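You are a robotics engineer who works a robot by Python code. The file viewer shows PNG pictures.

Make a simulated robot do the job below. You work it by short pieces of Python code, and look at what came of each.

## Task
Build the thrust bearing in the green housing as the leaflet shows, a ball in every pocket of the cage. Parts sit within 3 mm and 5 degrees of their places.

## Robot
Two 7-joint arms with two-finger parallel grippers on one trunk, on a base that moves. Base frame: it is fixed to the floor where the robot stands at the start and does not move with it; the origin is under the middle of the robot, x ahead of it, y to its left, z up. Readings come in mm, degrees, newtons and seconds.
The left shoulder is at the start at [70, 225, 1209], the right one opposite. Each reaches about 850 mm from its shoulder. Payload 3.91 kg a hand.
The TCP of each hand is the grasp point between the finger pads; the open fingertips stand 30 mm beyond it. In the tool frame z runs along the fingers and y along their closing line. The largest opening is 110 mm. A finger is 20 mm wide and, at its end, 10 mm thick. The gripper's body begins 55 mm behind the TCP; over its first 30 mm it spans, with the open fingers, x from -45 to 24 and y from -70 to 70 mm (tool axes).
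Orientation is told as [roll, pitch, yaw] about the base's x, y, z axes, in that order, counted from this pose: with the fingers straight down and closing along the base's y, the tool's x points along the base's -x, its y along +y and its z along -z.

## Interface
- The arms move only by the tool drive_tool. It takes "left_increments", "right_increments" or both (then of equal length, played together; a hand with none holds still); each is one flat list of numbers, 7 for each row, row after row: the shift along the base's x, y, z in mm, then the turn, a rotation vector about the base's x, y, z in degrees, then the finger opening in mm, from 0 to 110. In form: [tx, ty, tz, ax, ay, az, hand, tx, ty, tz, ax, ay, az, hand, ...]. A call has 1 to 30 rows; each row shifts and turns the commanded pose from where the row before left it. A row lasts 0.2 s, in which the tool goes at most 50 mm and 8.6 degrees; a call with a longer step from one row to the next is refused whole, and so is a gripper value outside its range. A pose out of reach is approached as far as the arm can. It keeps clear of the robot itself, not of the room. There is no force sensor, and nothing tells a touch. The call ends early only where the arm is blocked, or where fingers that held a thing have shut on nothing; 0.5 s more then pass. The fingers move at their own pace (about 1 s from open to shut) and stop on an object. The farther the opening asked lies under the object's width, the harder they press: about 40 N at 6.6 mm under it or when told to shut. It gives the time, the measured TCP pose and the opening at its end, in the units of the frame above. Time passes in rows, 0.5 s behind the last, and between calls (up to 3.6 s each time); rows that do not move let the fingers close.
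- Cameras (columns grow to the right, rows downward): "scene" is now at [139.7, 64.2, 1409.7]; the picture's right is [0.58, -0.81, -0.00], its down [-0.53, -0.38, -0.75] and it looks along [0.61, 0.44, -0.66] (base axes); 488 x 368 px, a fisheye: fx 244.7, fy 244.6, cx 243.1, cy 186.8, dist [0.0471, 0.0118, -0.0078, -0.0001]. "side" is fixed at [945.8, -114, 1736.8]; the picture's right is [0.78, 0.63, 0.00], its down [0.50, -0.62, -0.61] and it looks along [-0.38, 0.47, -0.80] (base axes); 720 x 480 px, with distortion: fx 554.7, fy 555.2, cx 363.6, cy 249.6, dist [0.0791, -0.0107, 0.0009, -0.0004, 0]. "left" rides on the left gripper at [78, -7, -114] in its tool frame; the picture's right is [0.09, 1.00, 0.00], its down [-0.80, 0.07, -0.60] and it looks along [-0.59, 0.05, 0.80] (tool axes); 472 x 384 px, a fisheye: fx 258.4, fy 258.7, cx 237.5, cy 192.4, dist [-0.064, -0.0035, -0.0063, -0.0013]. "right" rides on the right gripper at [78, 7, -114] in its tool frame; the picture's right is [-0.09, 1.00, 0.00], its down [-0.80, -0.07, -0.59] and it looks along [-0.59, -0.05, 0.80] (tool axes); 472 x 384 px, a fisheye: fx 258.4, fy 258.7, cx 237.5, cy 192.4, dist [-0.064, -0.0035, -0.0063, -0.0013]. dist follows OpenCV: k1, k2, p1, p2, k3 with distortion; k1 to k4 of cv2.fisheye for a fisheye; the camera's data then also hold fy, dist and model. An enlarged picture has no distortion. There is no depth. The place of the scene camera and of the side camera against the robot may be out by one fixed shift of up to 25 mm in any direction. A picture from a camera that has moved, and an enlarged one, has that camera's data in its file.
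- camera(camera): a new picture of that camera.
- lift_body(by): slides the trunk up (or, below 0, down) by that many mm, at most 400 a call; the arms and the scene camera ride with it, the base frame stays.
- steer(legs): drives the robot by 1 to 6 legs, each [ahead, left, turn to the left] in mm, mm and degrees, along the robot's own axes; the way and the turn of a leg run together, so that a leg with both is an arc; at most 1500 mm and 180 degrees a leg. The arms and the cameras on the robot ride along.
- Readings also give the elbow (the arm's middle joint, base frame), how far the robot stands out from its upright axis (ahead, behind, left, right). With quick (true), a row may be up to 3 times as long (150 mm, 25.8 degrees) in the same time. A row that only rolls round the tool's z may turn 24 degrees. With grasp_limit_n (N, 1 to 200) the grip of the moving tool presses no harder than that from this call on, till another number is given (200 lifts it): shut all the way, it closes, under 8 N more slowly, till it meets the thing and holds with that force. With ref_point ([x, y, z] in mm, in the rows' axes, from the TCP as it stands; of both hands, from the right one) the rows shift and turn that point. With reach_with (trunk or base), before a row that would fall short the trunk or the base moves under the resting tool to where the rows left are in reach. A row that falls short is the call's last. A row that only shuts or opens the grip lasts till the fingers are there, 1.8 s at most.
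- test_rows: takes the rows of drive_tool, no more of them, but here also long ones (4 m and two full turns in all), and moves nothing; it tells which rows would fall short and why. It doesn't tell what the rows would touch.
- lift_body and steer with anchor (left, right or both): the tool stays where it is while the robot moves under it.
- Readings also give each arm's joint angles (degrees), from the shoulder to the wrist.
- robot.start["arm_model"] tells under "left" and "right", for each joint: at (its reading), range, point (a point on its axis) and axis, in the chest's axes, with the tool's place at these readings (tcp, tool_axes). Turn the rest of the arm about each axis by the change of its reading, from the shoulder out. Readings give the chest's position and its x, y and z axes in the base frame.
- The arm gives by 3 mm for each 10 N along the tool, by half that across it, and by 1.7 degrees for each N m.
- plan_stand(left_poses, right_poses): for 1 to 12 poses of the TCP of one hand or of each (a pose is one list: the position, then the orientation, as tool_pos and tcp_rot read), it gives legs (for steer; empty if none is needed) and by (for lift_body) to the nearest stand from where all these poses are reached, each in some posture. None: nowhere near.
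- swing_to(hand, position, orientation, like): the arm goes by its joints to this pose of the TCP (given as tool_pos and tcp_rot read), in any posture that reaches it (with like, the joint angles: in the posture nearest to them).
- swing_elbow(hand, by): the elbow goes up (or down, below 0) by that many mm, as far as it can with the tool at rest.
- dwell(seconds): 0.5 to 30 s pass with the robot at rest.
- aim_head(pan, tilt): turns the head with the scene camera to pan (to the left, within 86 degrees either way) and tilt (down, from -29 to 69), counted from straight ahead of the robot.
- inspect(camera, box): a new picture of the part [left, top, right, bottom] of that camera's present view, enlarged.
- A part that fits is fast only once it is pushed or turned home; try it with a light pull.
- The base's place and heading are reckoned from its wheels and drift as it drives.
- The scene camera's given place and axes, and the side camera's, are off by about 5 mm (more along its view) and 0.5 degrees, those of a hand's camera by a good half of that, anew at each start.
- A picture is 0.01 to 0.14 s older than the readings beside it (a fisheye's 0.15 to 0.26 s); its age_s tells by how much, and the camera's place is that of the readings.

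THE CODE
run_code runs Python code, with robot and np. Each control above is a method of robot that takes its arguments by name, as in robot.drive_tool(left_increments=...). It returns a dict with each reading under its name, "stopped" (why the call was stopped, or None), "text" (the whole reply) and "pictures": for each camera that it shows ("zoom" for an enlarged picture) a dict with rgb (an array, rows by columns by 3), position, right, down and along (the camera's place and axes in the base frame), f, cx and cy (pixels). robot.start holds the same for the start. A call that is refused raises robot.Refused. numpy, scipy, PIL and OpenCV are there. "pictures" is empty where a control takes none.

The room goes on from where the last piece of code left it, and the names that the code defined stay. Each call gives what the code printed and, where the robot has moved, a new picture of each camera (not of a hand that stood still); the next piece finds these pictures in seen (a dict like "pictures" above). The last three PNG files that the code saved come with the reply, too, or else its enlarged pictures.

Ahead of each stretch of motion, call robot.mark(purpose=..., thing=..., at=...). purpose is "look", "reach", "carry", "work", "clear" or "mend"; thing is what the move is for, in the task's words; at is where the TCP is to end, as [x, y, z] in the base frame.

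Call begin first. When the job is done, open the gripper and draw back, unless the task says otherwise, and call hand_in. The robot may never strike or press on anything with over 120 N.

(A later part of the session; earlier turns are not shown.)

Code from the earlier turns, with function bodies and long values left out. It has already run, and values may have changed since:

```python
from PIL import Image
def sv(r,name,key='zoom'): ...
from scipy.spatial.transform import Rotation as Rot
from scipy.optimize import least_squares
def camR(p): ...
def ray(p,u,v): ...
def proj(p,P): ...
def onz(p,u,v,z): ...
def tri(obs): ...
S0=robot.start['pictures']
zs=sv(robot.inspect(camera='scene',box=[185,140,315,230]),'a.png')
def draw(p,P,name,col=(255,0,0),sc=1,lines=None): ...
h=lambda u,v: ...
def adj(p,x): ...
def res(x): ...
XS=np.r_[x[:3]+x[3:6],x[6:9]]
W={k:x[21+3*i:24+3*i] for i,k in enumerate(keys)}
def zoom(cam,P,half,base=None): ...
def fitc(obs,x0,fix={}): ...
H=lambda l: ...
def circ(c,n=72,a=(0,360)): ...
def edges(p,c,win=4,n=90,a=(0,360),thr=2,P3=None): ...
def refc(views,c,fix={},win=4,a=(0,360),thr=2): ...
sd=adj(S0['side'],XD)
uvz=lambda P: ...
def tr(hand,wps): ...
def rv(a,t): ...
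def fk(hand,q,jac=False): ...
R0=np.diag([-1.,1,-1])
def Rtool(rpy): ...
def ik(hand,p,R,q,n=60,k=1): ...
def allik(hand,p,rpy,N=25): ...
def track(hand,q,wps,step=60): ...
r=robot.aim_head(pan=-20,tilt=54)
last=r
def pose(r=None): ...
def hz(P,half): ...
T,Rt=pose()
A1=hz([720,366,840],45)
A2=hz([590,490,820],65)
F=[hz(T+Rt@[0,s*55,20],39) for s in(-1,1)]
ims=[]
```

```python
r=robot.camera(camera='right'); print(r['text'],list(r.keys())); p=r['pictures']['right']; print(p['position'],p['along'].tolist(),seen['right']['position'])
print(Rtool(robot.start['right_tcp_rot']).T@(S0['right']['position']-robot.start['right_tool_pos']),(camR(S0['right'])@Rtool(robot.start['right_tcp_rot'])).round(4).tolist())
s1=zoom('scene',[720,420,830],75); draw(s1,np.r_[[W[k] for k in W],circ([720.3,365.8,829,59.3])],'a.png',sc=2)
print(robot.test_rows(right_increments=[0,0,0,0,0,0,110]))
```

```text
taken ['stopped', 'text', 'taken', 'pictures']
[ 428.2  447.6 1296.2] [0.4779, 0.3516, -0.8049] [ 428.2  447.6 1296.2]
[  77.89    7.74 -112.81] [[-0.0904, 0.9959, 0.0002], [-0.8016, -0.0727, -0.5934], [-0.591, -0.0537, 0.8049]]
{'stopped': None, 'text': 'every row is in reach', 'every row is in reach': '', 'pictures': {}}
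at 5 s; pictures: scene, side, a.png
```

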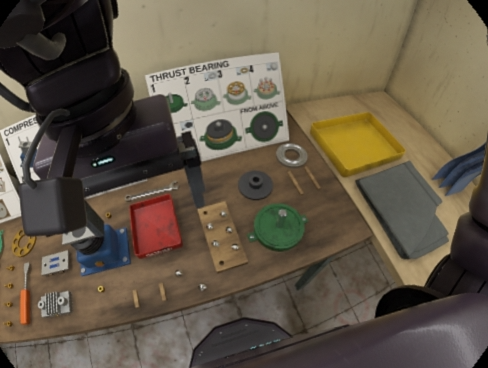

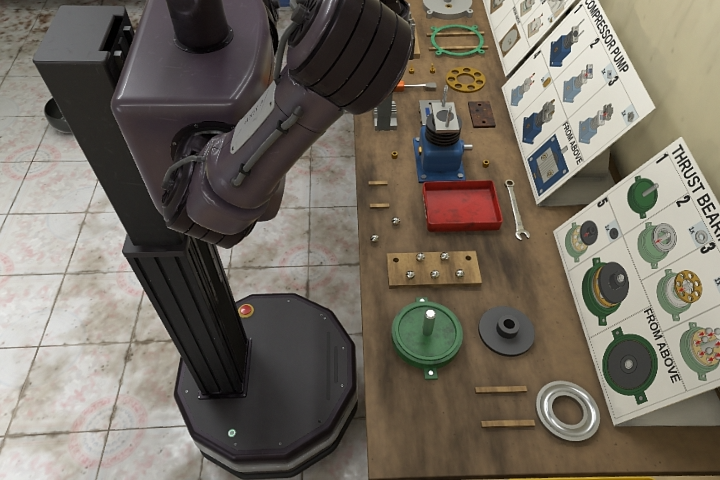

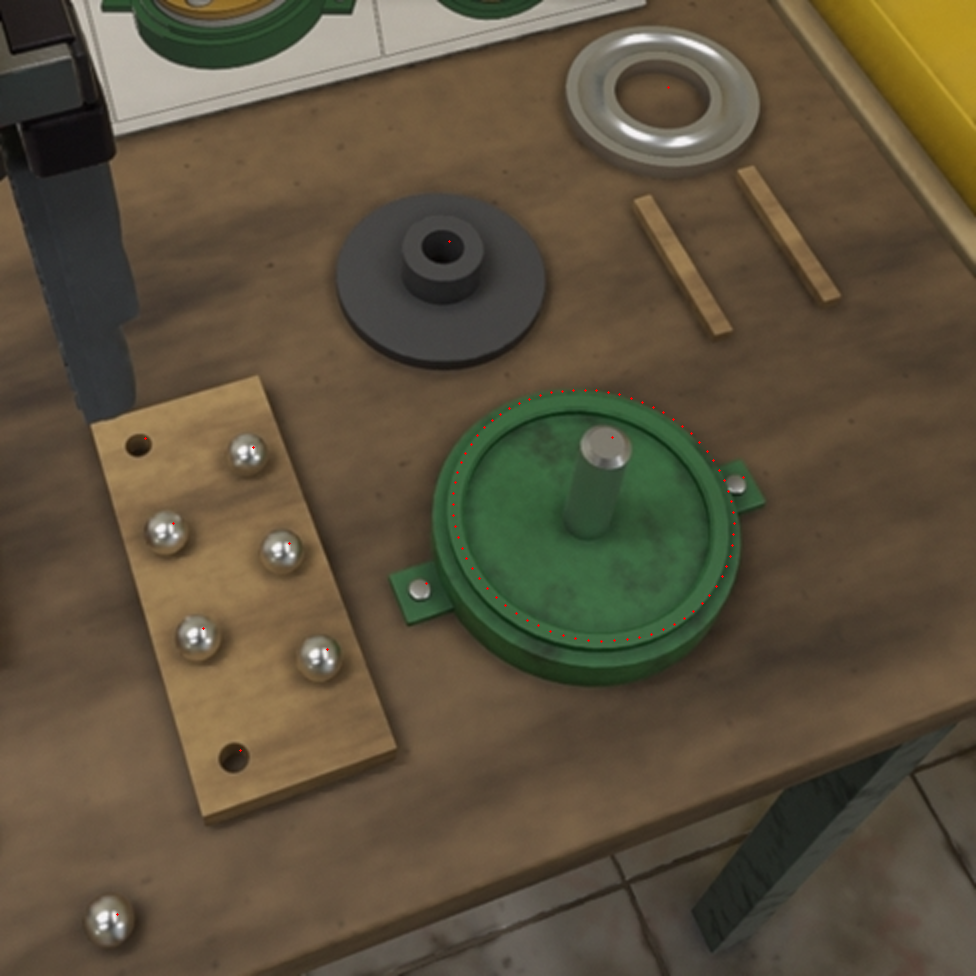

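```python
CMD=dict(p=np.array(last['right_tool_pos'],float),yaw=41.5,w=110.)
def mkrows(wps,yaw=None,w=None,vmax=42,rad=40,wspan=(0,1),yspan=(0,1),ramp=2.5,wmax=8.3):
    P=[CMD['p']]+[np.array(q,float) for q in wps]; D=[P[0]]
    for i in range(1,len(P)-1):
        a,b=P[i-1]-P[i],P[i+1]-P[i];la,lb=np.linalg.norm(a),np.linalg.norm(b)
        ra=min(rad,la*(.5 if i>1 else .6));rb=min(rad,lb*(.5 if i<len(P)-2 else .6))
        for t in np.linspace(0,1,12): D.append(P[i]+(1-t)**2*a/la*ra+t*t*b/lb*rb)
    D=np.array(D+[P[-1]]);s=np.r_[0,np.cumsum(np.linalg.norm(np.diff(D,axis=0),axis=1))];Lg=max(s[-1],1e-6)
    dy=0 if yaw is None else yaw-CMD['yaw'];w1=CMD['w'] if w is None else w
    for n in range(1,60):
        k=np.arange(n)+.5;v=np.minimum(1,np.minimum(k,n-k)/ramp);f=np.r_[0,np.cumsum(v)]/v.sum()
        fy=np.clip((f-yspan[0])/(yspan[1]-yspan[0]),0,1)
        if np.diff(f).max()*Lg<=vmax and np.diff(fy).max()*abs(dy)<=wmax: break
    Q=np.stack([np.interp(f*Lg,s,D[:,j]) for j in range(3)],1)
    ww=np.where(f[1:]>=wspan[0],w1,CMD['w'])
    rows=np.c_[np.diff(Q,axis=0),np.zeros((n,2)),np.diff(fy)*dy,ww]
    return rows
def play(rows,**kw):
    global last
    rows=np.array(rows,float).reshape(-1,7); fl=[float(round(a,3)) for a in rows.ravel()]
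    t=robot.test_rows(right_increments=fl)['text']
    if 'every row' not in t: print('NOT MOVED',t); raise RuntimeError(t)
    r=robot.drive_tool(right_increments=fl,**kw); last=r
    CMD['p']=CMD['p']+rows[:,:3].sum(0);CMD['yaw']+=rows[:,5].sum();CMD['w']=rows[-1,6]
    print(len(rows),'rows t',r['time'],'stopped',r['stopped'],'pos',r['right_tool_pos'],'cmd',CMD['p'],'rot',r['right_tcp_rot'],round(CMD['yaw'],1),'w',r['right_width'],'q',r.get('right_joint angles'),'chest',r.get('chest position'))
    if r['stopped']: raise RuntimeError(r['text'])
    return r
def go(wps,kw={},**k): return play(mkrows(wps,**k),**kw)
def grip(w,**kw): return play([[0,0,0,0,0,0,w]],**kw)
robot.mark(purpose='reach',thing='race',at=[981,398,840])
r=go([[930,400,1000],[981,398,895]],yaw=41.4-150,rad=80); print(r['text'])
```

```text
21 rows t 10.1 stopped None pos [982.0, 395.0, 895.7] cmd [981. 398. 895.] rot [0.0, -0.1, -108.7] -108.6 w 110.0 q [100.3, 34.8, -126.0, 56.4, -68.6, 23.3, -96.5] chest [292.4, 265.8, 1209.8]
time: 10.1
left_tool_pos: [296.6, 774.6, 1158.6]
left_tcp_rot: [-0.1, 0.1, 41.4]
left_width: 109.8
left_joint angles: [10.8, 131.4, 7.6, 119.8, -83.6, 44.8, 121.2]
left_elbow: [32.7, 634.3, 1411.1]
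right_tool_pos: [982.0, 395.0, 895.7]
right_tcp_rot: [0.0, -0.1, -108.7]
right_width: 110.0
right_joint angles: [100.3, 34.8, -126.0, 56.4, -68.6, 23.3, -96.5]
right_elbow: [784.1, 190.1, 1243.6]
right joints allow a turn about the tool's z of: [280.0, -80.0]
trunk travel left (down, up): [-704.0, 236.0]
robot x, y, heading: [284.2, 262.4, 41.3]
stands out: [704.0, 265.0, 529.0, 459.0]
chest position: [292.4, 265.8, 1209.8]
chest axes: [[0.7488, 0.6628, -0.0038], [-0.6628, 0.7488, -0.0002], [0.0027, 0.0027, 1.0]]
head pan, tilt: [-20.0, 54.1]
at 10 s; pictures: scene, right, side
```

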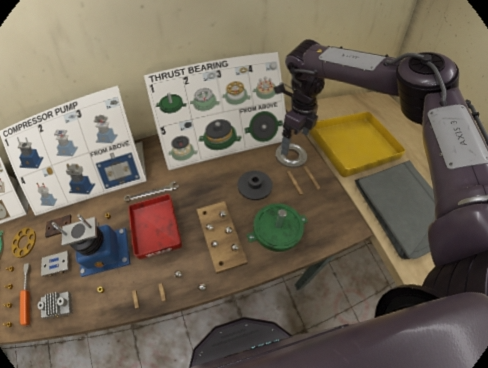

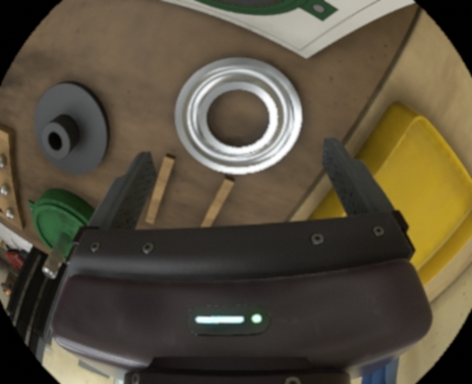

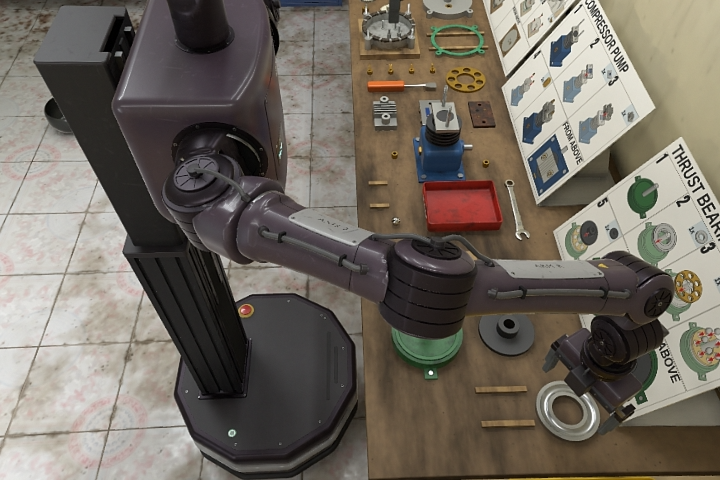

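```python
T,Rt=pose()
B1=hz([981,398,814],72); draw(B1,None,'a.png',sc=2)
print(Rt.T@(B1['position']-T),(camR(B1)@Rt).round(4).tolist())
B2=hz([826,469,820],52); draw(B2,None,'b.png',sc=2)
B3=zoom('side',[985,398,850],70); draw(B3,None,'c.png',sc=2)
B4=zoom('scene',[985,398,850],38)
```

```text
[  79.1     5.04 -113.74] [[-0.0869, 0.9962, 0.0007], [-0.8007, -0.0694, -0.595], [-0.5927, -0.0523, 0.8037]]
at 10 s; pictures: a.png, b.png, c.png
```

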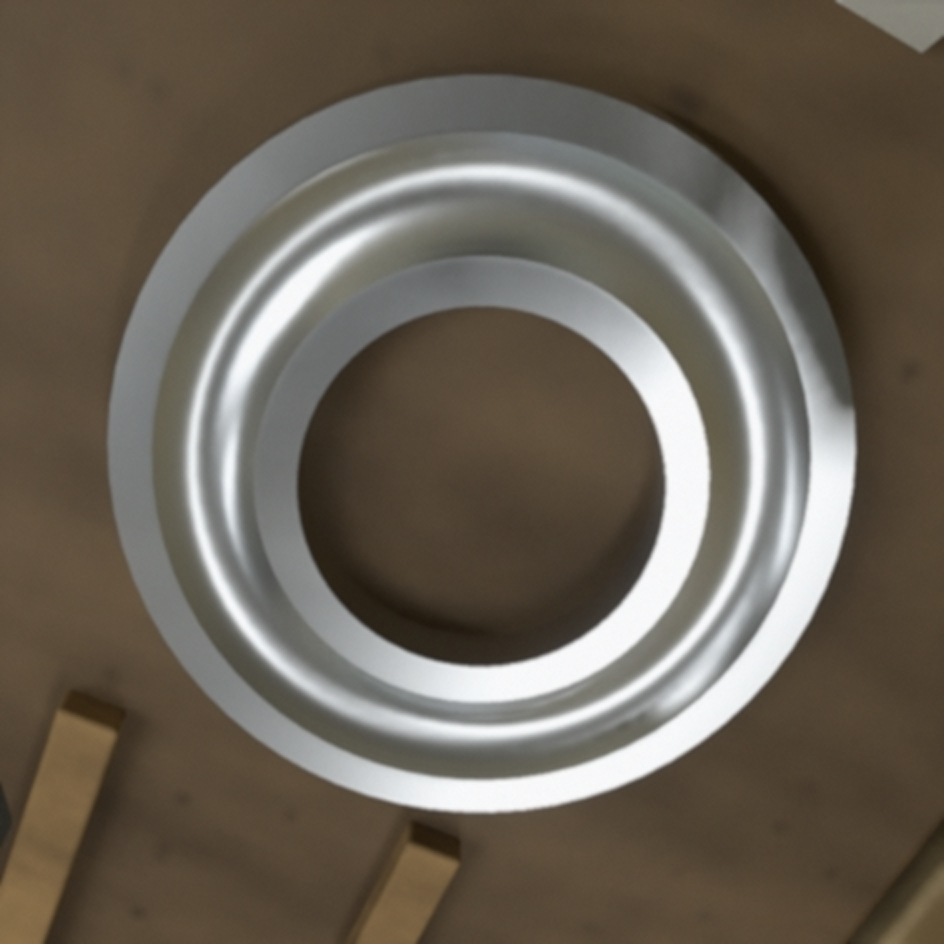

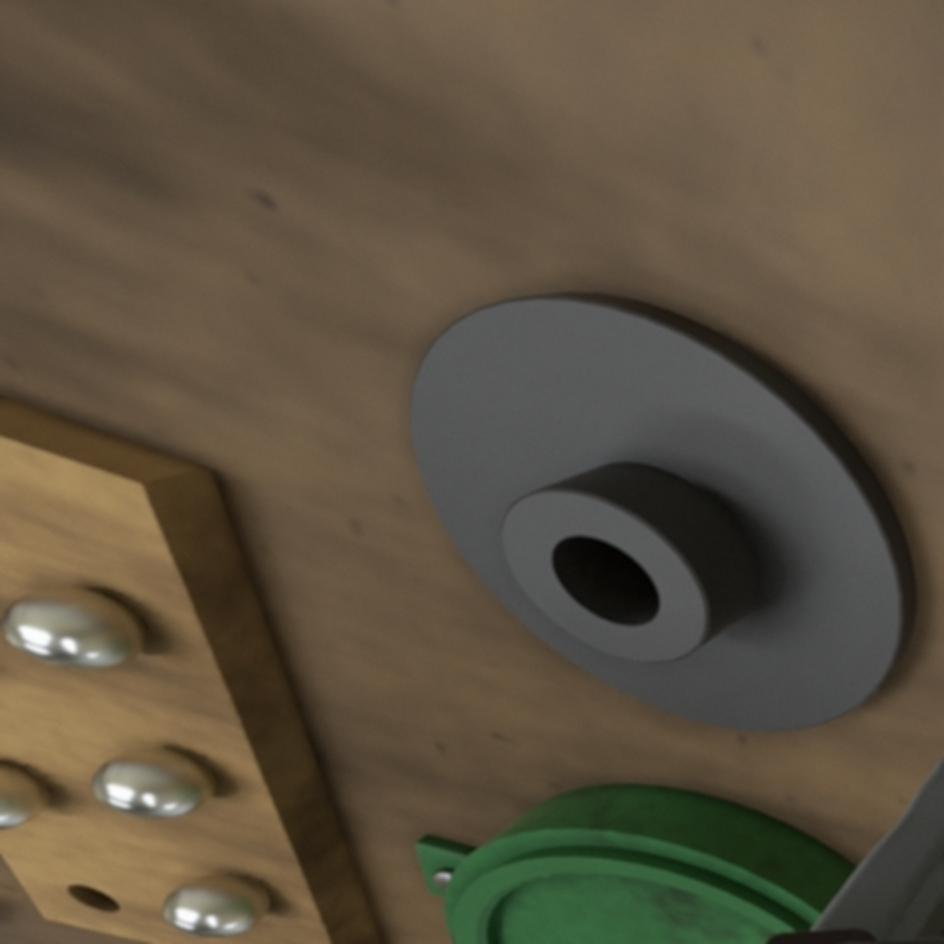

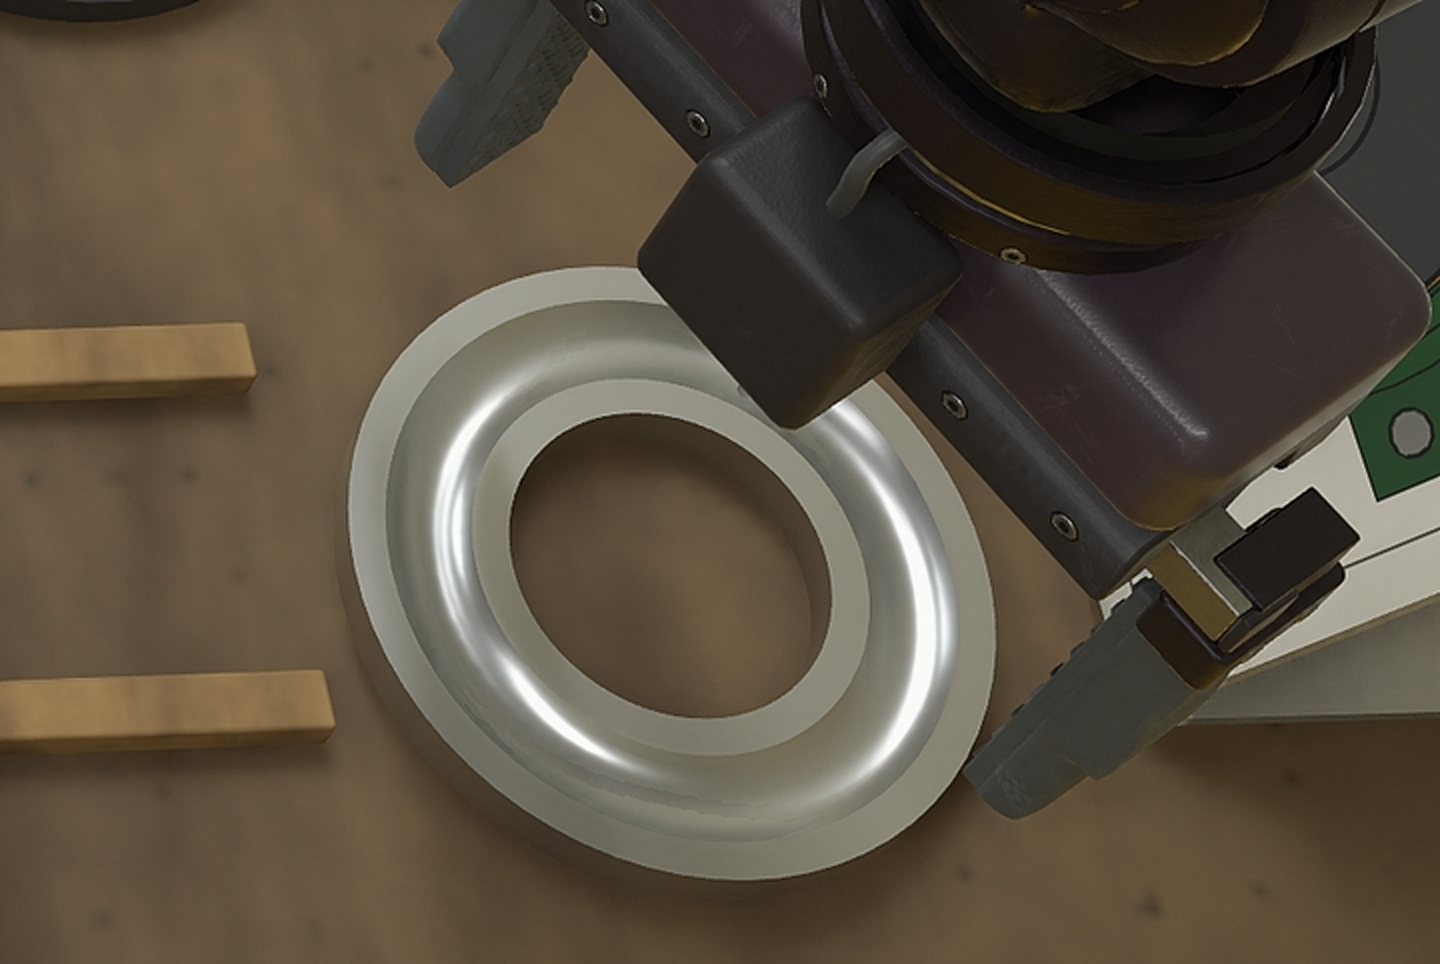

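```python
Cn=np.array([[-0.0872,0.9962,0.0],[-0.8009,-0.0701,-0.5946],[-0.5923,-0.0519,0.804]]);u_,_,vt=np.linalg.svd(Cn);Cn=u_@vt
def toolof(p):
    u_,_,vt=np.linalg.svd(camR(p));R=(u_@vt).T@Cn; return np.array(p['position'])-R@[78,7,-114],R
def cal(p,m,e=np.zeros(6)):
    T,R=toolof(p); q=adj(p,np.r_[R@m[:3],R@m[3:6]]+e); q['tool']=(T+e[:3],R); return q
c,_=fitc([(B1,H([(108,445),(857,445),(482,73),(482,812)]))],[981,398,814,51],{2:814}); c1=refc([B1],c,{2:814});print(c1)
c,_=fitc([(B1,H([(297,485),(665,485),(482,305),(482,665)]))],[981,398,814,25],{2:814}); c2=refc([B1],c,{2:814});print(c2)
c,_=fitc([(B2,H([(552,562),(585,535),(660,600),(630,626)]))],[826,469,832,10],{2:832}); c3=refc([B2],c,{2:832},win=3);print(c3)
c4=refc([A1],[*onz(A1,*h(485,572),889),7.2],{2:889},win=2);print(c4)
OB=[('A',A1,'post',h(485,572)),('A',A1,'s1',h(866,437)),('A',A2,'s1',h(224,584)),('A',A2,'h1',h(479.5,423.5)),('A',A2,'h2',h(550.5,845.5)),
('A',A2,'b_t1',h(660,253)),('A',A2,'b_t2',h(827,412)),('A',A2,'b1',h(355,522)),('A',A2,'b2',h(387,671.5)),('A',A2,'b3',h(417,803)),('A',A2,'b4',h(503,588)),('A',A2,'b5',h(527,731)),('B',B2,'h1',h(94,898))]
OC=[('B',B1,'race',51.45,edges(B1,c1[0],2,n=24)),('B',B1,'race',25.6,edges(B1,c2[0],2,n=24)),('B',B2,'cap',10.4,edges(B2,c3[0],2,n=12))]
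FO=[(F[0],h(500,226),1,-1),(F[0],h(588,499),-1,-1),(F[1],h(429,238),1,1),(F[1],h(389,518),-1,1)]
W['race']=np.array([985.45,401,814.5]);W['cap']=np.array([829.5,470.75,832.7]);W['post']=np.array([720.35,365.9,889.3])
def bundle(views):
    ks=sorted({o[2] for o in OB+OC});nv=len(views)
    def un(x): return x[:6],x[6:9],x[9:16],dict(zip(views,x[16:16+6*nv].reshape(-1,6))),dict(zip(ks,x[16+6*nv:].reshape(-1,3)))
    def res(x):
        m,g,w,E,P=un(x)
        r=[m[:3]/2,m[3:]/.25,g/.3,w[:3]/10,w[3:6]/[.3,.3,1],w[6:]/.004]+[e/[.4,.4,.4,.04,.04,.04] for e in E.values()]
        Rw=Rot.from_rotvec(np.radians(w[3:6])).as_matrix()
        r+=[(P[k]-((1+w[6])*Rw@(W[k]-W['post'])+W['post']+w[:3]))/.6 for k in ks]
        for v,p,k,uv in OB: r.append((proj(cal(p,m,E[v]),P[k])[0]-uv)/.8)
        for v,p,k,rad,uvs in OC:
            q=cal(p,m,E[v]); r.append(np.array([np.linalg.norm(onz(q,*a,P[k][2])[:2]-P[k][:2])-rad*(1+w[6]) for a in uvs])/.3)
        for p,uv,sx,sy in FO:
            q=cal(p,m);T,R=q['tool']; r.append((proj(q,T+R@[sx*(9.8+g[0]),sy*(55.8+g[1]),29.8+g[2]])[0]-uv)/1.5)
        return np.concatenate(r)
    o=least_squares(res,np.r_[np.zeros(16+6*nv),np.concatenate([W[k] for k in ks])],loss='soft_l1',x_scale='jac')
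    print('cost',o.cost,'sd',np.sqrt(np.diag(np.linalg.inv(o.jac.T@o.jac)))[:6]); return un(o.x)
M,g,w,E,P1=bundle(['A','B']);print(M,g,w,w[6],E,P1)
print('tool',toolof(B1)[0]+E['B'][:3],Rot.from_matrix(toolof(B1)[1]@R0).as_euler('xyz',degrees=True))
```

```text
(array([983.55, 401.73, 814.  ,  51.64]), 0.04, [89])
(array([983.53, 401.8 , 814.  ,  25.63]), 0.02, [90])
(array([826.  , 471.57, 832.  ,  10.2 ]), 0.04, [79])
(array([710.42, 363.44, 889.  ,   8.14]), 0.09, [18])
cost 15.265869976467275 sd [0.71 0.42 0.84 0.13 0.2  0.1 ]
[-0.24 -0.34  1.77 -0.   -0.25 -0.12] [-0.04 -0.12 -0.03] [-6.22 -1.3  -3.3  -0.02 -0.18  0.14  0.01] 0.005565445959194404 {'A': array([ 0.16,  0.06,  0.2 ,  0.  , -0.02,  0.  ]), 'B': array([-0.15, -0.06, -0.19,  0.  , -0.  ,  0.  ])} {'b1': array([614.46, 445.98, 821.1 ]), 'b2': array([652.23, 479.07, 820.92]), 'b3': array([689.5 , 512.42, 820.42]), 'b4': array([604.4 , 495.69, 820.18]), 'b5': array([641.75, 528.45, 821.81]), 'b_t1': array([495.56, 480.19, 809.26]), 'b_t2': array([500.86, 548.57, 808.  ]), 'cap': array([823.75, 470.28, 828.9 ]), 'h1': array([566.94, 462.71, 813.4 ]), 'h2': array([679.01, 561.94, 813.38]), 'post': array([713.3 , 364.56, 885.61]), 'race': array([982.8 , 400.57, 811.99]), 's1': array([663.6 , 420.74, 807.49])}
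tool [980.28 396.58 895.28] [  -0.04   -0.13 -108.68]
at 10 s; pictures: none, as the robot has not moved
```

```python
def tool(): return toolof(robot.camera(camera='right')['pictures']['right'])
def hc(P,half):
    p=zoom('right',P,half); q=cal(p,M); q['raw']=p; return q
def cmdof(P): return np.array(P,float)+OFF
OFF=CMD['p']-tool()[0]; print(OFF)
go([cmdof([982.8,400.6,870]),cmdof([982.8,400.6,836.3])],vmax=18)
T,Rt=tool();print(T)
C1=hc(P1['race'],100); c=refc([C1],[*P1['race'],25.65],{3:25.65},win=8);print(c,Rt.T@(c[0][:3]-T)); draw(C1,circ(c[0]),'a.png',sc=2)
draw(zoom('scene',[982,398,830],32),None,'b.png',sc=2)
```

```text
[ 0.57  1.36 -0.48]
6 rows t 11.6 stopped None pos [983.1, 400.3, 840.7] cmd [983.37 401.96 835.82] rot [-0.6, 0.1, -108.6] -108.6 w 109.9 q [92.5, 31.4, -126.3, 49.4, -63.2, 24.1, -96.7] chest [289.2, 265.6, 1209.8]
[981.97 400.77 840.16]
(array([985.8 , 401.61, 817.02,  25.65]), 0.62, [23]) [ 1.98  3.58 23.11]
at 12 s; pictures: scene, right, side, a.png, b.png
```

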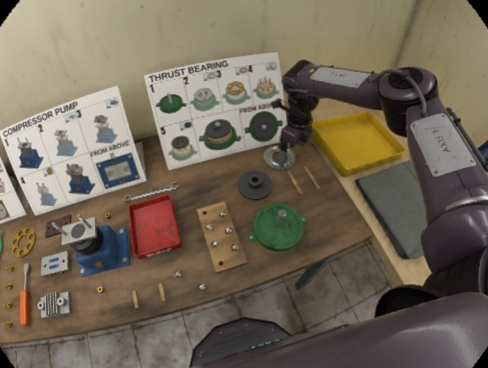

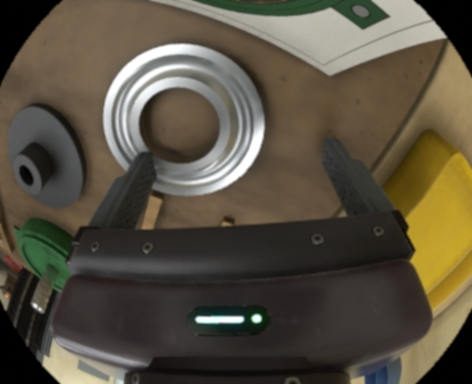

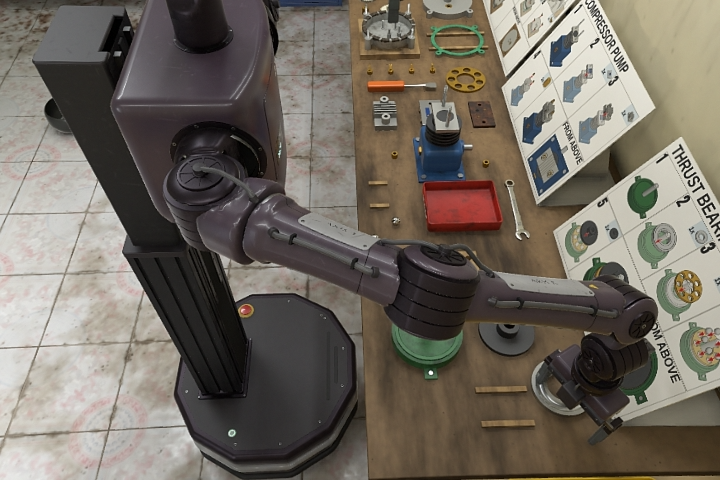

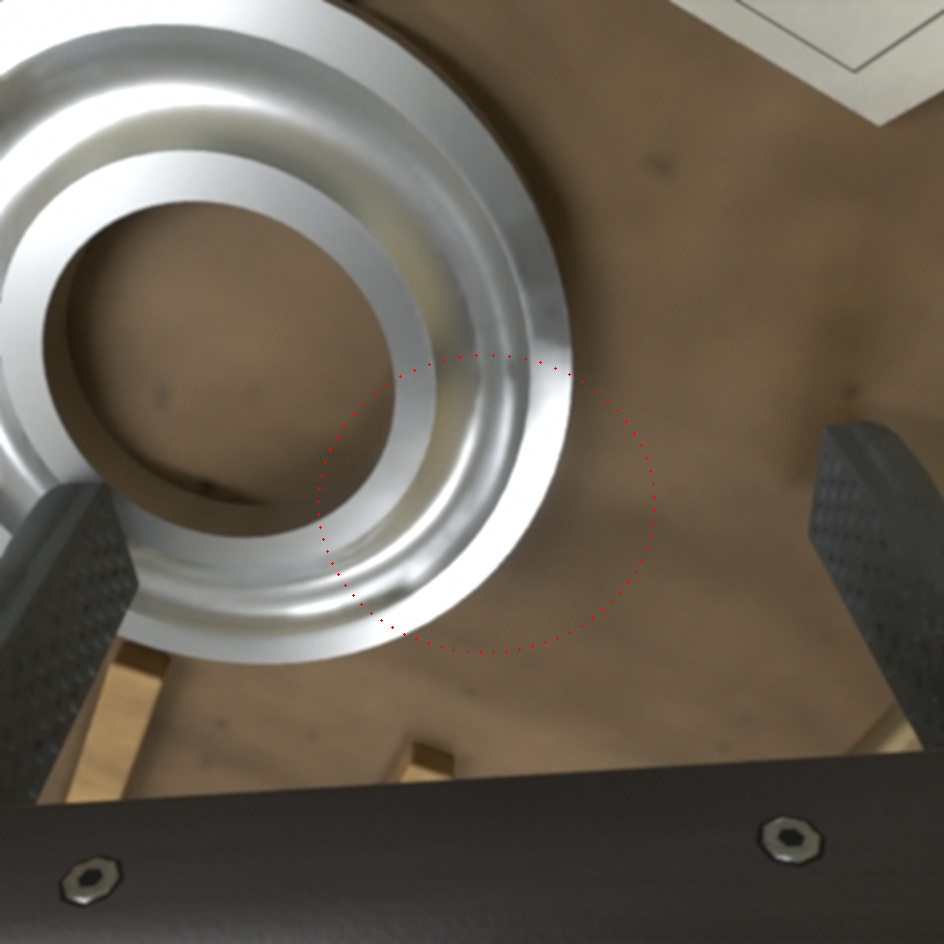

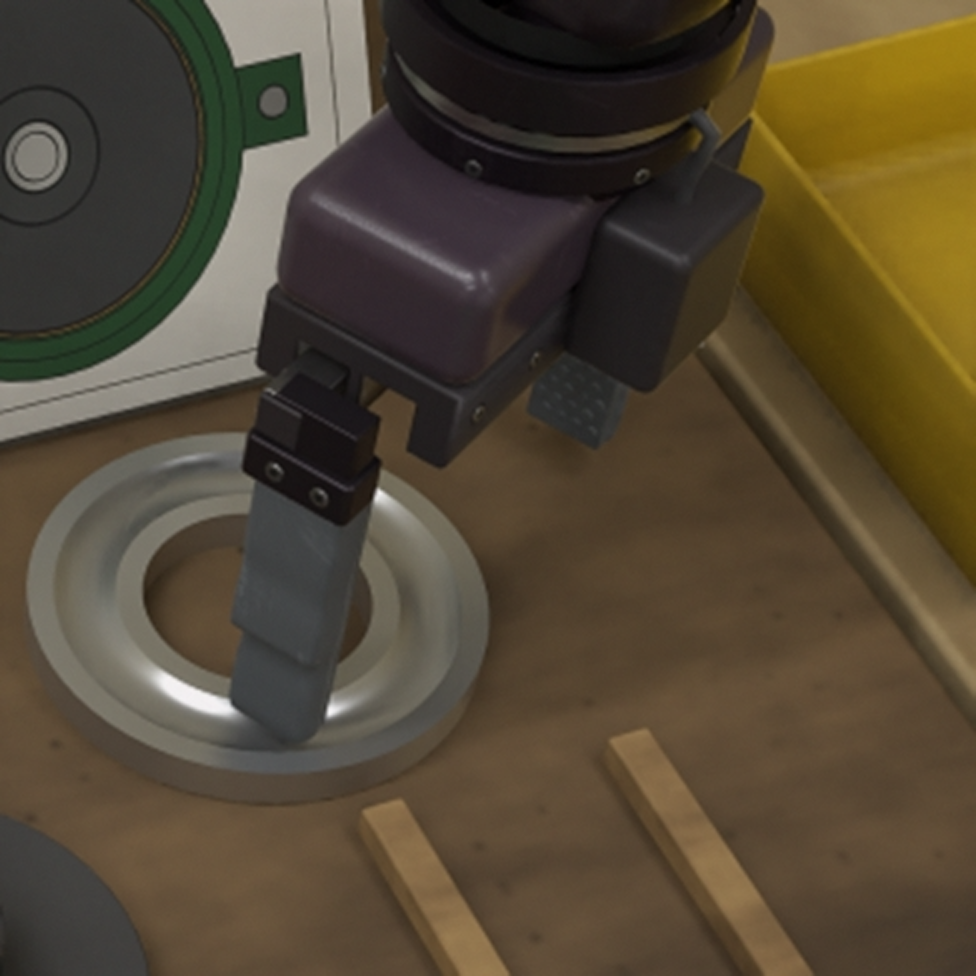

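```python
c,_=fitc([(C1,H([(43,340),(396,400),(195,201),(245,536)]))],[960,430,812,25],{2:812}); print(c)
C2=hc(c[:3],92); ci=refc([C2],[*c[:3],25.65],{3:25.75},win=4);print(ci); co=refc([C2],[*ci[0][:3],51.8],{3:51.85},win=4);print(co)
draw(C2,np.r_[circ(ci[0]),circ(co[0])],'a.png',sc=2); print(uvz(ci[0][:3]))
s1=zoom('scene',[720,420,830],75); draw(s1,np.r_[[W[k] for k in W],circ([720.3,365.8,829,59.3])],'b.png',sc=2)
```

```text
[957.85 434.59 812.    25.4 ]
(array([956.98, 434.17, 810.43,  25.75]), 0.04, [83])
(array([956.93, 434.21, 810.5 ,  51.85]), 0.07, [83])
[1005.5  -305.43  810.43]
at 12 s; pictures: a.png, b.png
```

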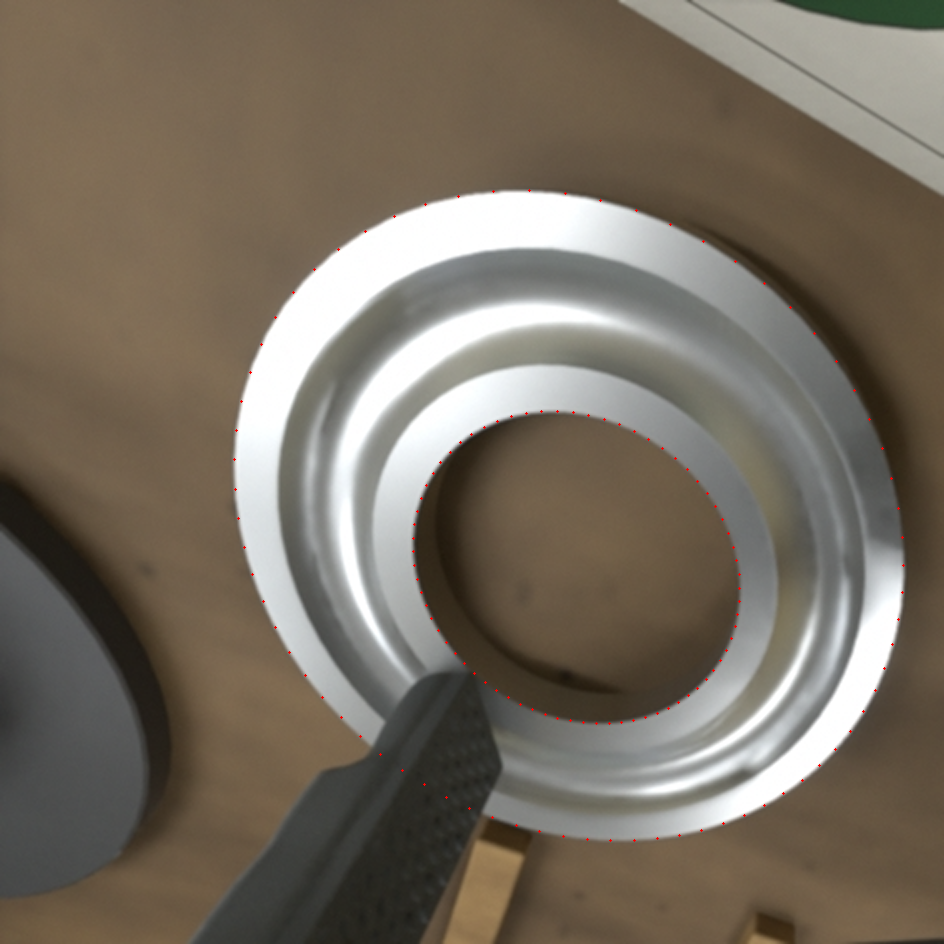

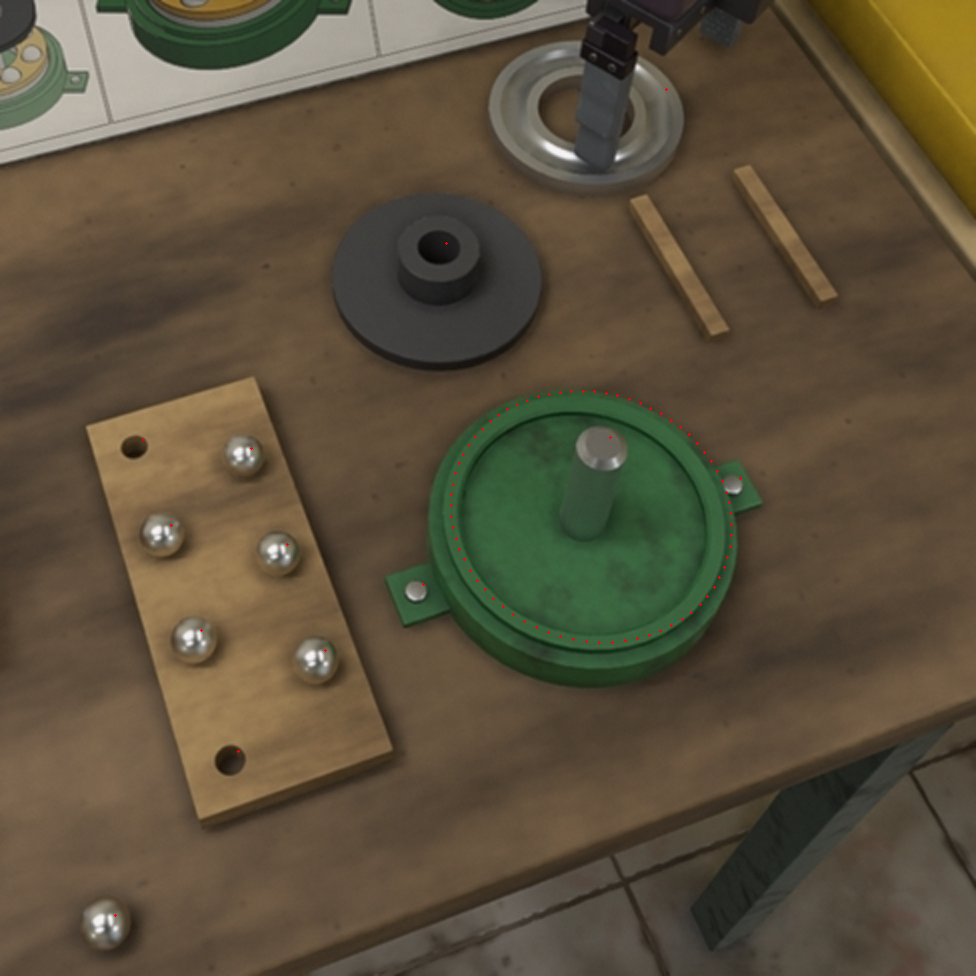

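```python
robot.mark(purpose='mend',thing='race',at=[957,434,835])
p0=CMD['p'].copy()
go([[p0[0],p0[1],862],cmdof([957.1,434.3,862]),cmdof([957.1,434.3,851])],vmax=16,rad=10)
T,Rt=tool();print(T)
C2=hc([957,434,811],96); ci=refc([C2],[957,434.3,811,25.7],{3:25.7},win=8);print(ci); co=refc([C2],[*ci[0][:3],51.75],{3:51.75},win=4);print(co,Rt.T@(co[0][:3]-T))
draw(C2,np.r_[circ(ci[0]),circ(co[0])],'a.png',sc=2)
```

```text
7 rows t 13.3 stopped None pos [958.3, 434.1, 849.6] cmd [957.67 435.66 850.52] rot [0.0, 0.0, -108.6] -108.6 w 110.0 q [93.9, 29.3, -123.9, 53.4, -65.2, 21.2, -92.0] chest [292.6, 266.1, 1210.4]
[956.94 435.35 849.7 ]
(array([957.27, 435.07, 807.76,  25.7 ]), 0.01, [89])
(array([957.32, 435.06, 807.99,  51.75]), 0.02, [86]) [-0.11  0.46 41.71]
at 13 s; pictures: scene, right, side, a.png
```

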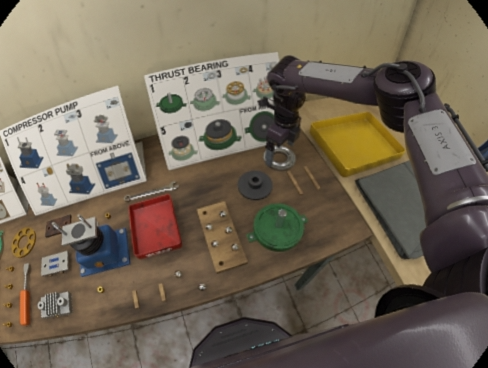

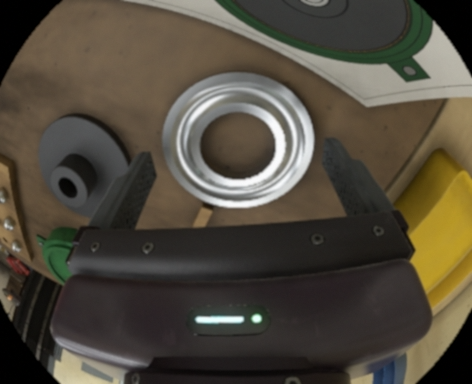

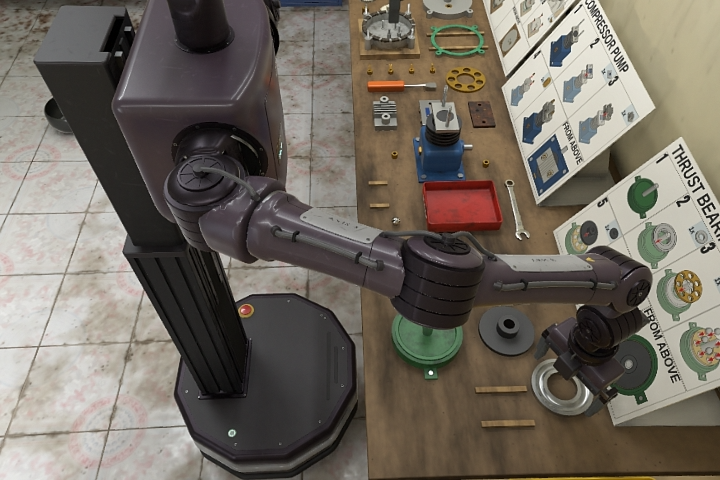

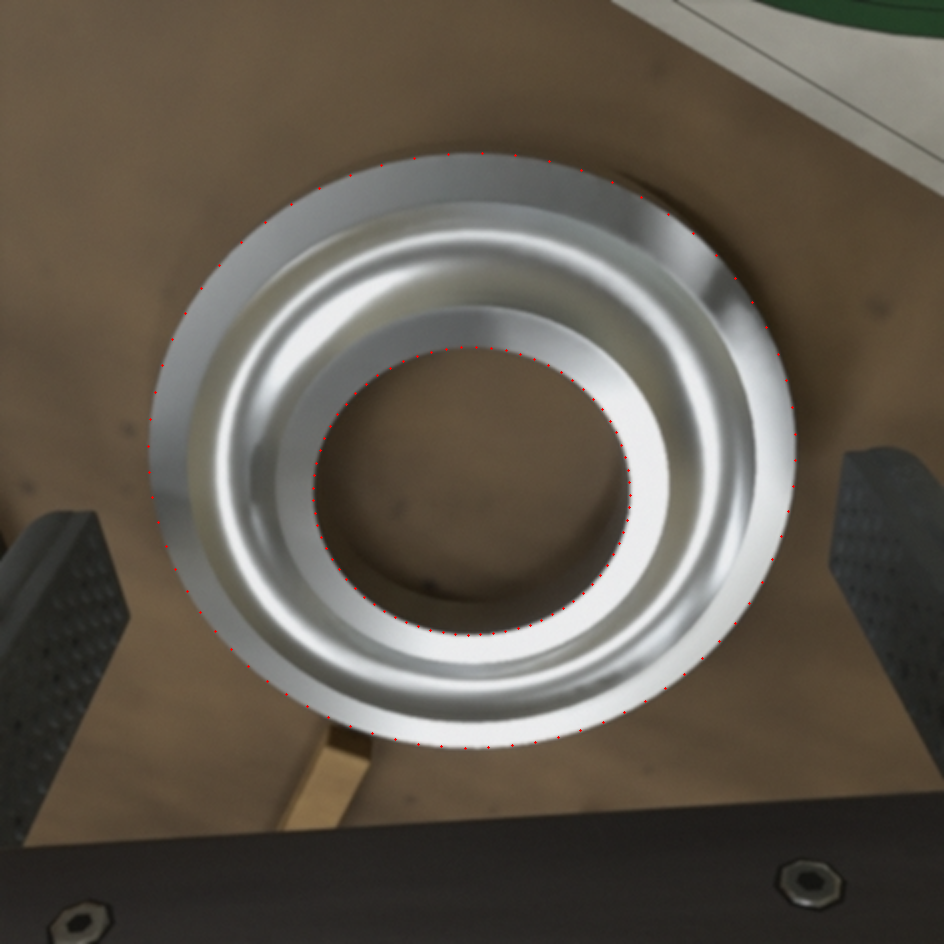

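```python
for i in range(2):
    C3=hc([957,434,811],96); co=refc([C3],[957.3,435,808,51.75],{3:51.75},win=6);print(C3['age_s'],C3['tool'][0],co)
    C4=hc([824,470,825],50); print(refc([C4],[*onz(cal(seen['right'],M),67,187,829),10.4],{2:829},win=4), onz(C3,*h(944,195),801))
print(refc([cal(B2,M)],[823.7,470.3,829,10.4],{2:829},win=4), refc([cal(B1,M)],[982.8,400.6,812,51.75],{3:51.75},win=4))
```

```text
0.198 [956.94 435.35 849.7 ] (array([957.32, 435.05, 808.  ,  51.75]), 0.03, [86])
(array([829.46, 472.58, 829.  ,  10.08]), 0.04, [90]) [1036.92  449.5   801.  ]
0.198 [956.94 435.35 849.7 ] (array([957.32, 435.06, 808.  ,  51.75]), 0.03, [86])
(array([829.46, 472.59, 829.  ,  10.08]), 0.05, [90]) [1036.92  449.5   801.  ]
(array([823.82, 470.34, 829.  ,  10.28]), 0.04, [83]) (array([982.97, 400.6 , 812.3 ,  51.75]), 0.03, [90])
at 13 s; pictures: 084_zoom.png, 086_zoom.png, 088_zoom.png
```

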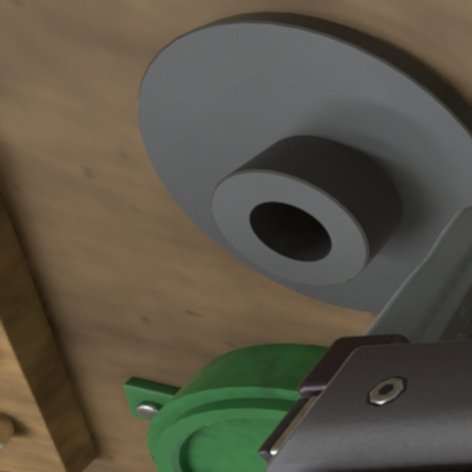

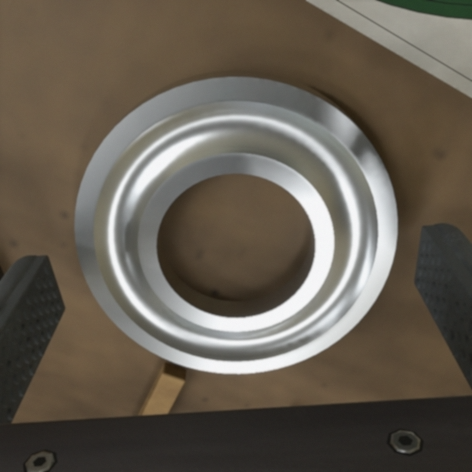

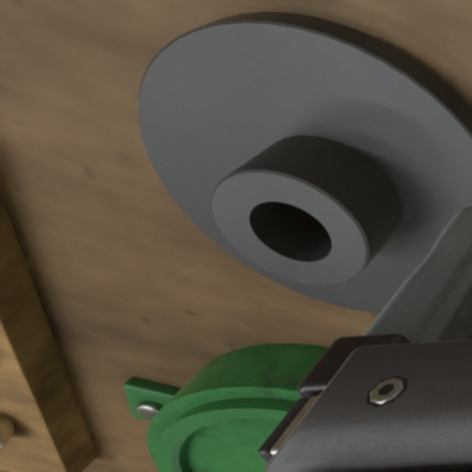

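```python
TB,RB=toolof(B1); T,Rt=tool()
D3=zoom('side',[959,435,830],70)
scr=H([(597,12),(697,123),(954,405),(1064,526)])
Ps=[]
for uv in scr:
    o,d=ray(B3,*uv); n=RB[:,0]; t=((TB+[3,0,3]+RB@[-20,0,0])-o)@n/(d@n); Ps.append(o+t*d)
Ps.append(onz(B3,*h(450,187),TB[2]-30+3))
Ps=np.array(Ps); print((Ps-TB)@RB)
Pn=(Ps-TB)@RB@Rt.T+T
draw(D3,np.r_[Pn,Pn+[0,0,4]],'a.png',sc=2); print(proj(D3,Pn)*2+.5,proj(D3,Pn+[0,0,4])*2+.5)
print('leaflet corner',onz(cal(B1,M),*h(921,52),802),onz(C1,*h(880,126),802),onz(cal(seen['right'],M),368,106.5,802))
```

```text
[[-19.05 -43.96 -59.78]
 [-19.05 -23.44 -59.39]
 [-19.05  26.85 -59.02]
 [-19.05  47.49 -58.82]
 [ -8.65 -52.92  27.06]]
[[574.61  99.62]
 [665.34 200.29]
 [897.79 455.22]
 [996.98 564.27]
 [446.97 271.08]] [[ 581.39   87.63]
 [ 672.52  188.52]
 [ 906.01  444.02]
 [1005.66  553.34]
 [ 452.82  260.56]]
leaflet corner [1053.9   427.46  802.  ] [1054.52  428.06  802.  ] [1055.12  429.79  802.  ]
at 13 s; pictures: a.png
```

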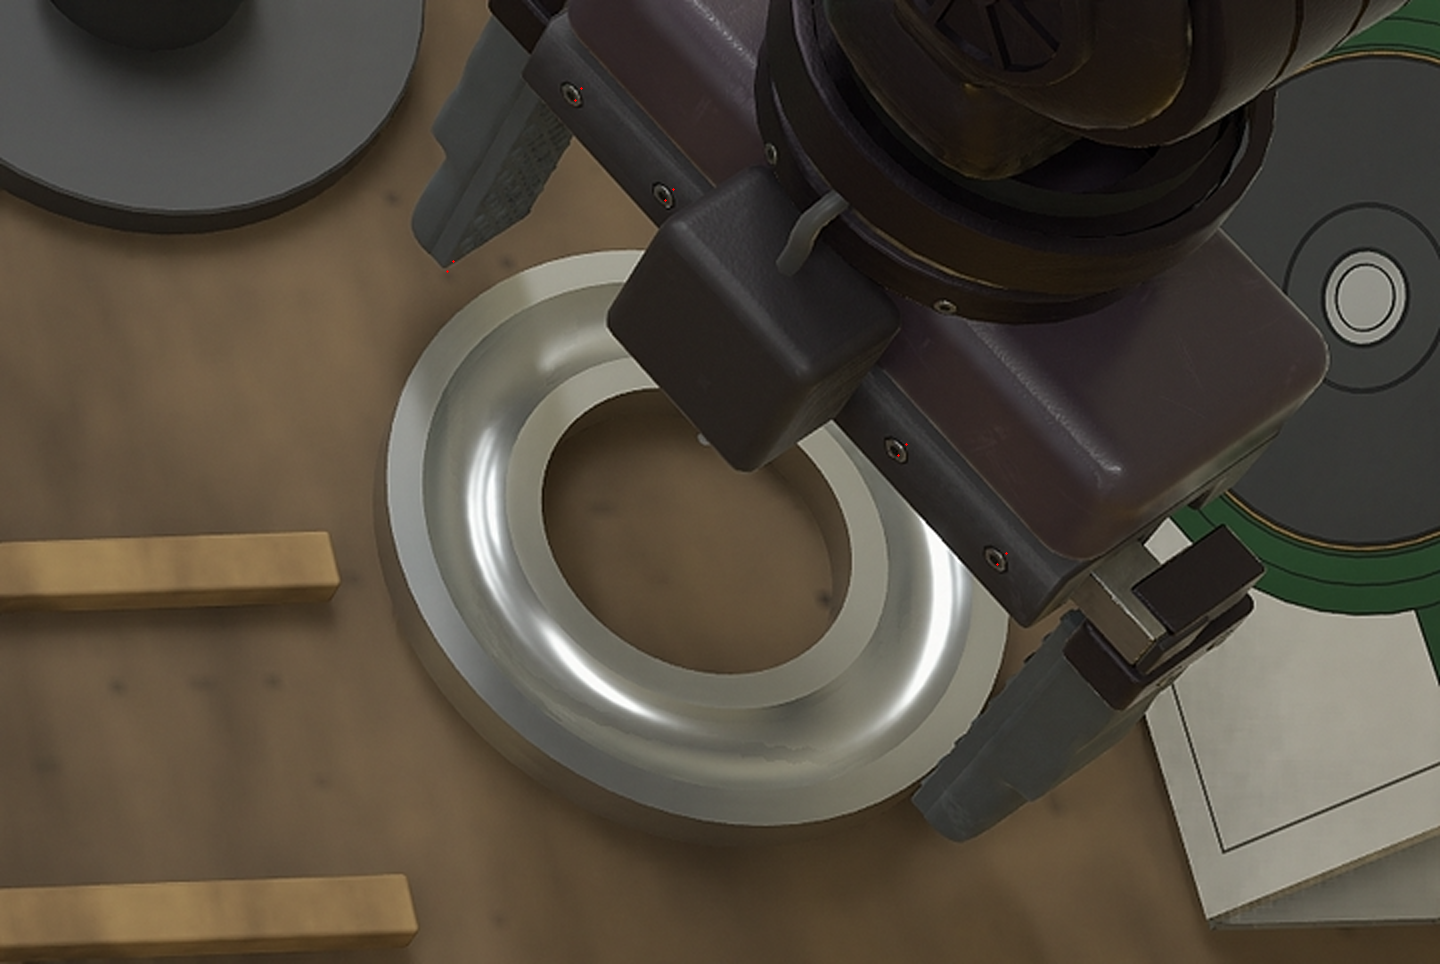

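```python
def go(wps,kw={},hold=2,**k):
    rows=mkrows(wps,**k); return play(np.r_[rows,np.tile([0,0,0,0,0,0,rows[-1,6]],(hold,1))],**kw)
robot.mark(purpose='reach',thing='race',at=[957,435,835])
go([CMD['p']+[0.3,-0.5,-14.5]],vmax=8)
T,Rt=tool()
C3=hc([957,434,811],100); co=refc([C3],[957.3,435,811,51.75],{3:51.75},win=8);print(T,co,Rt.T@(co[0][:3]-T)); draw(C3,circ(co[0]),'a.png',sc=2)
```

```text
4 rows t 14.2 stopped None pos [958.0, 433.2, 837.2] cmd [957.97 435.16 836.02] rot [0.0, 0.0, -108.6] -108.6 w 110.0 q [92.2, 28.8, -124.0, 52.1, -63.9, 21.1, -92.1] chest [292.4, 266.1, 1210.4]
[958.02 432.97 837.46] (array([957.73, 433.08, 811.58,  51.75]), 0.03, [79]) [ 0.1  -0.29 25.88]
at 14 s; pictures: scene, right, side, a.png
```

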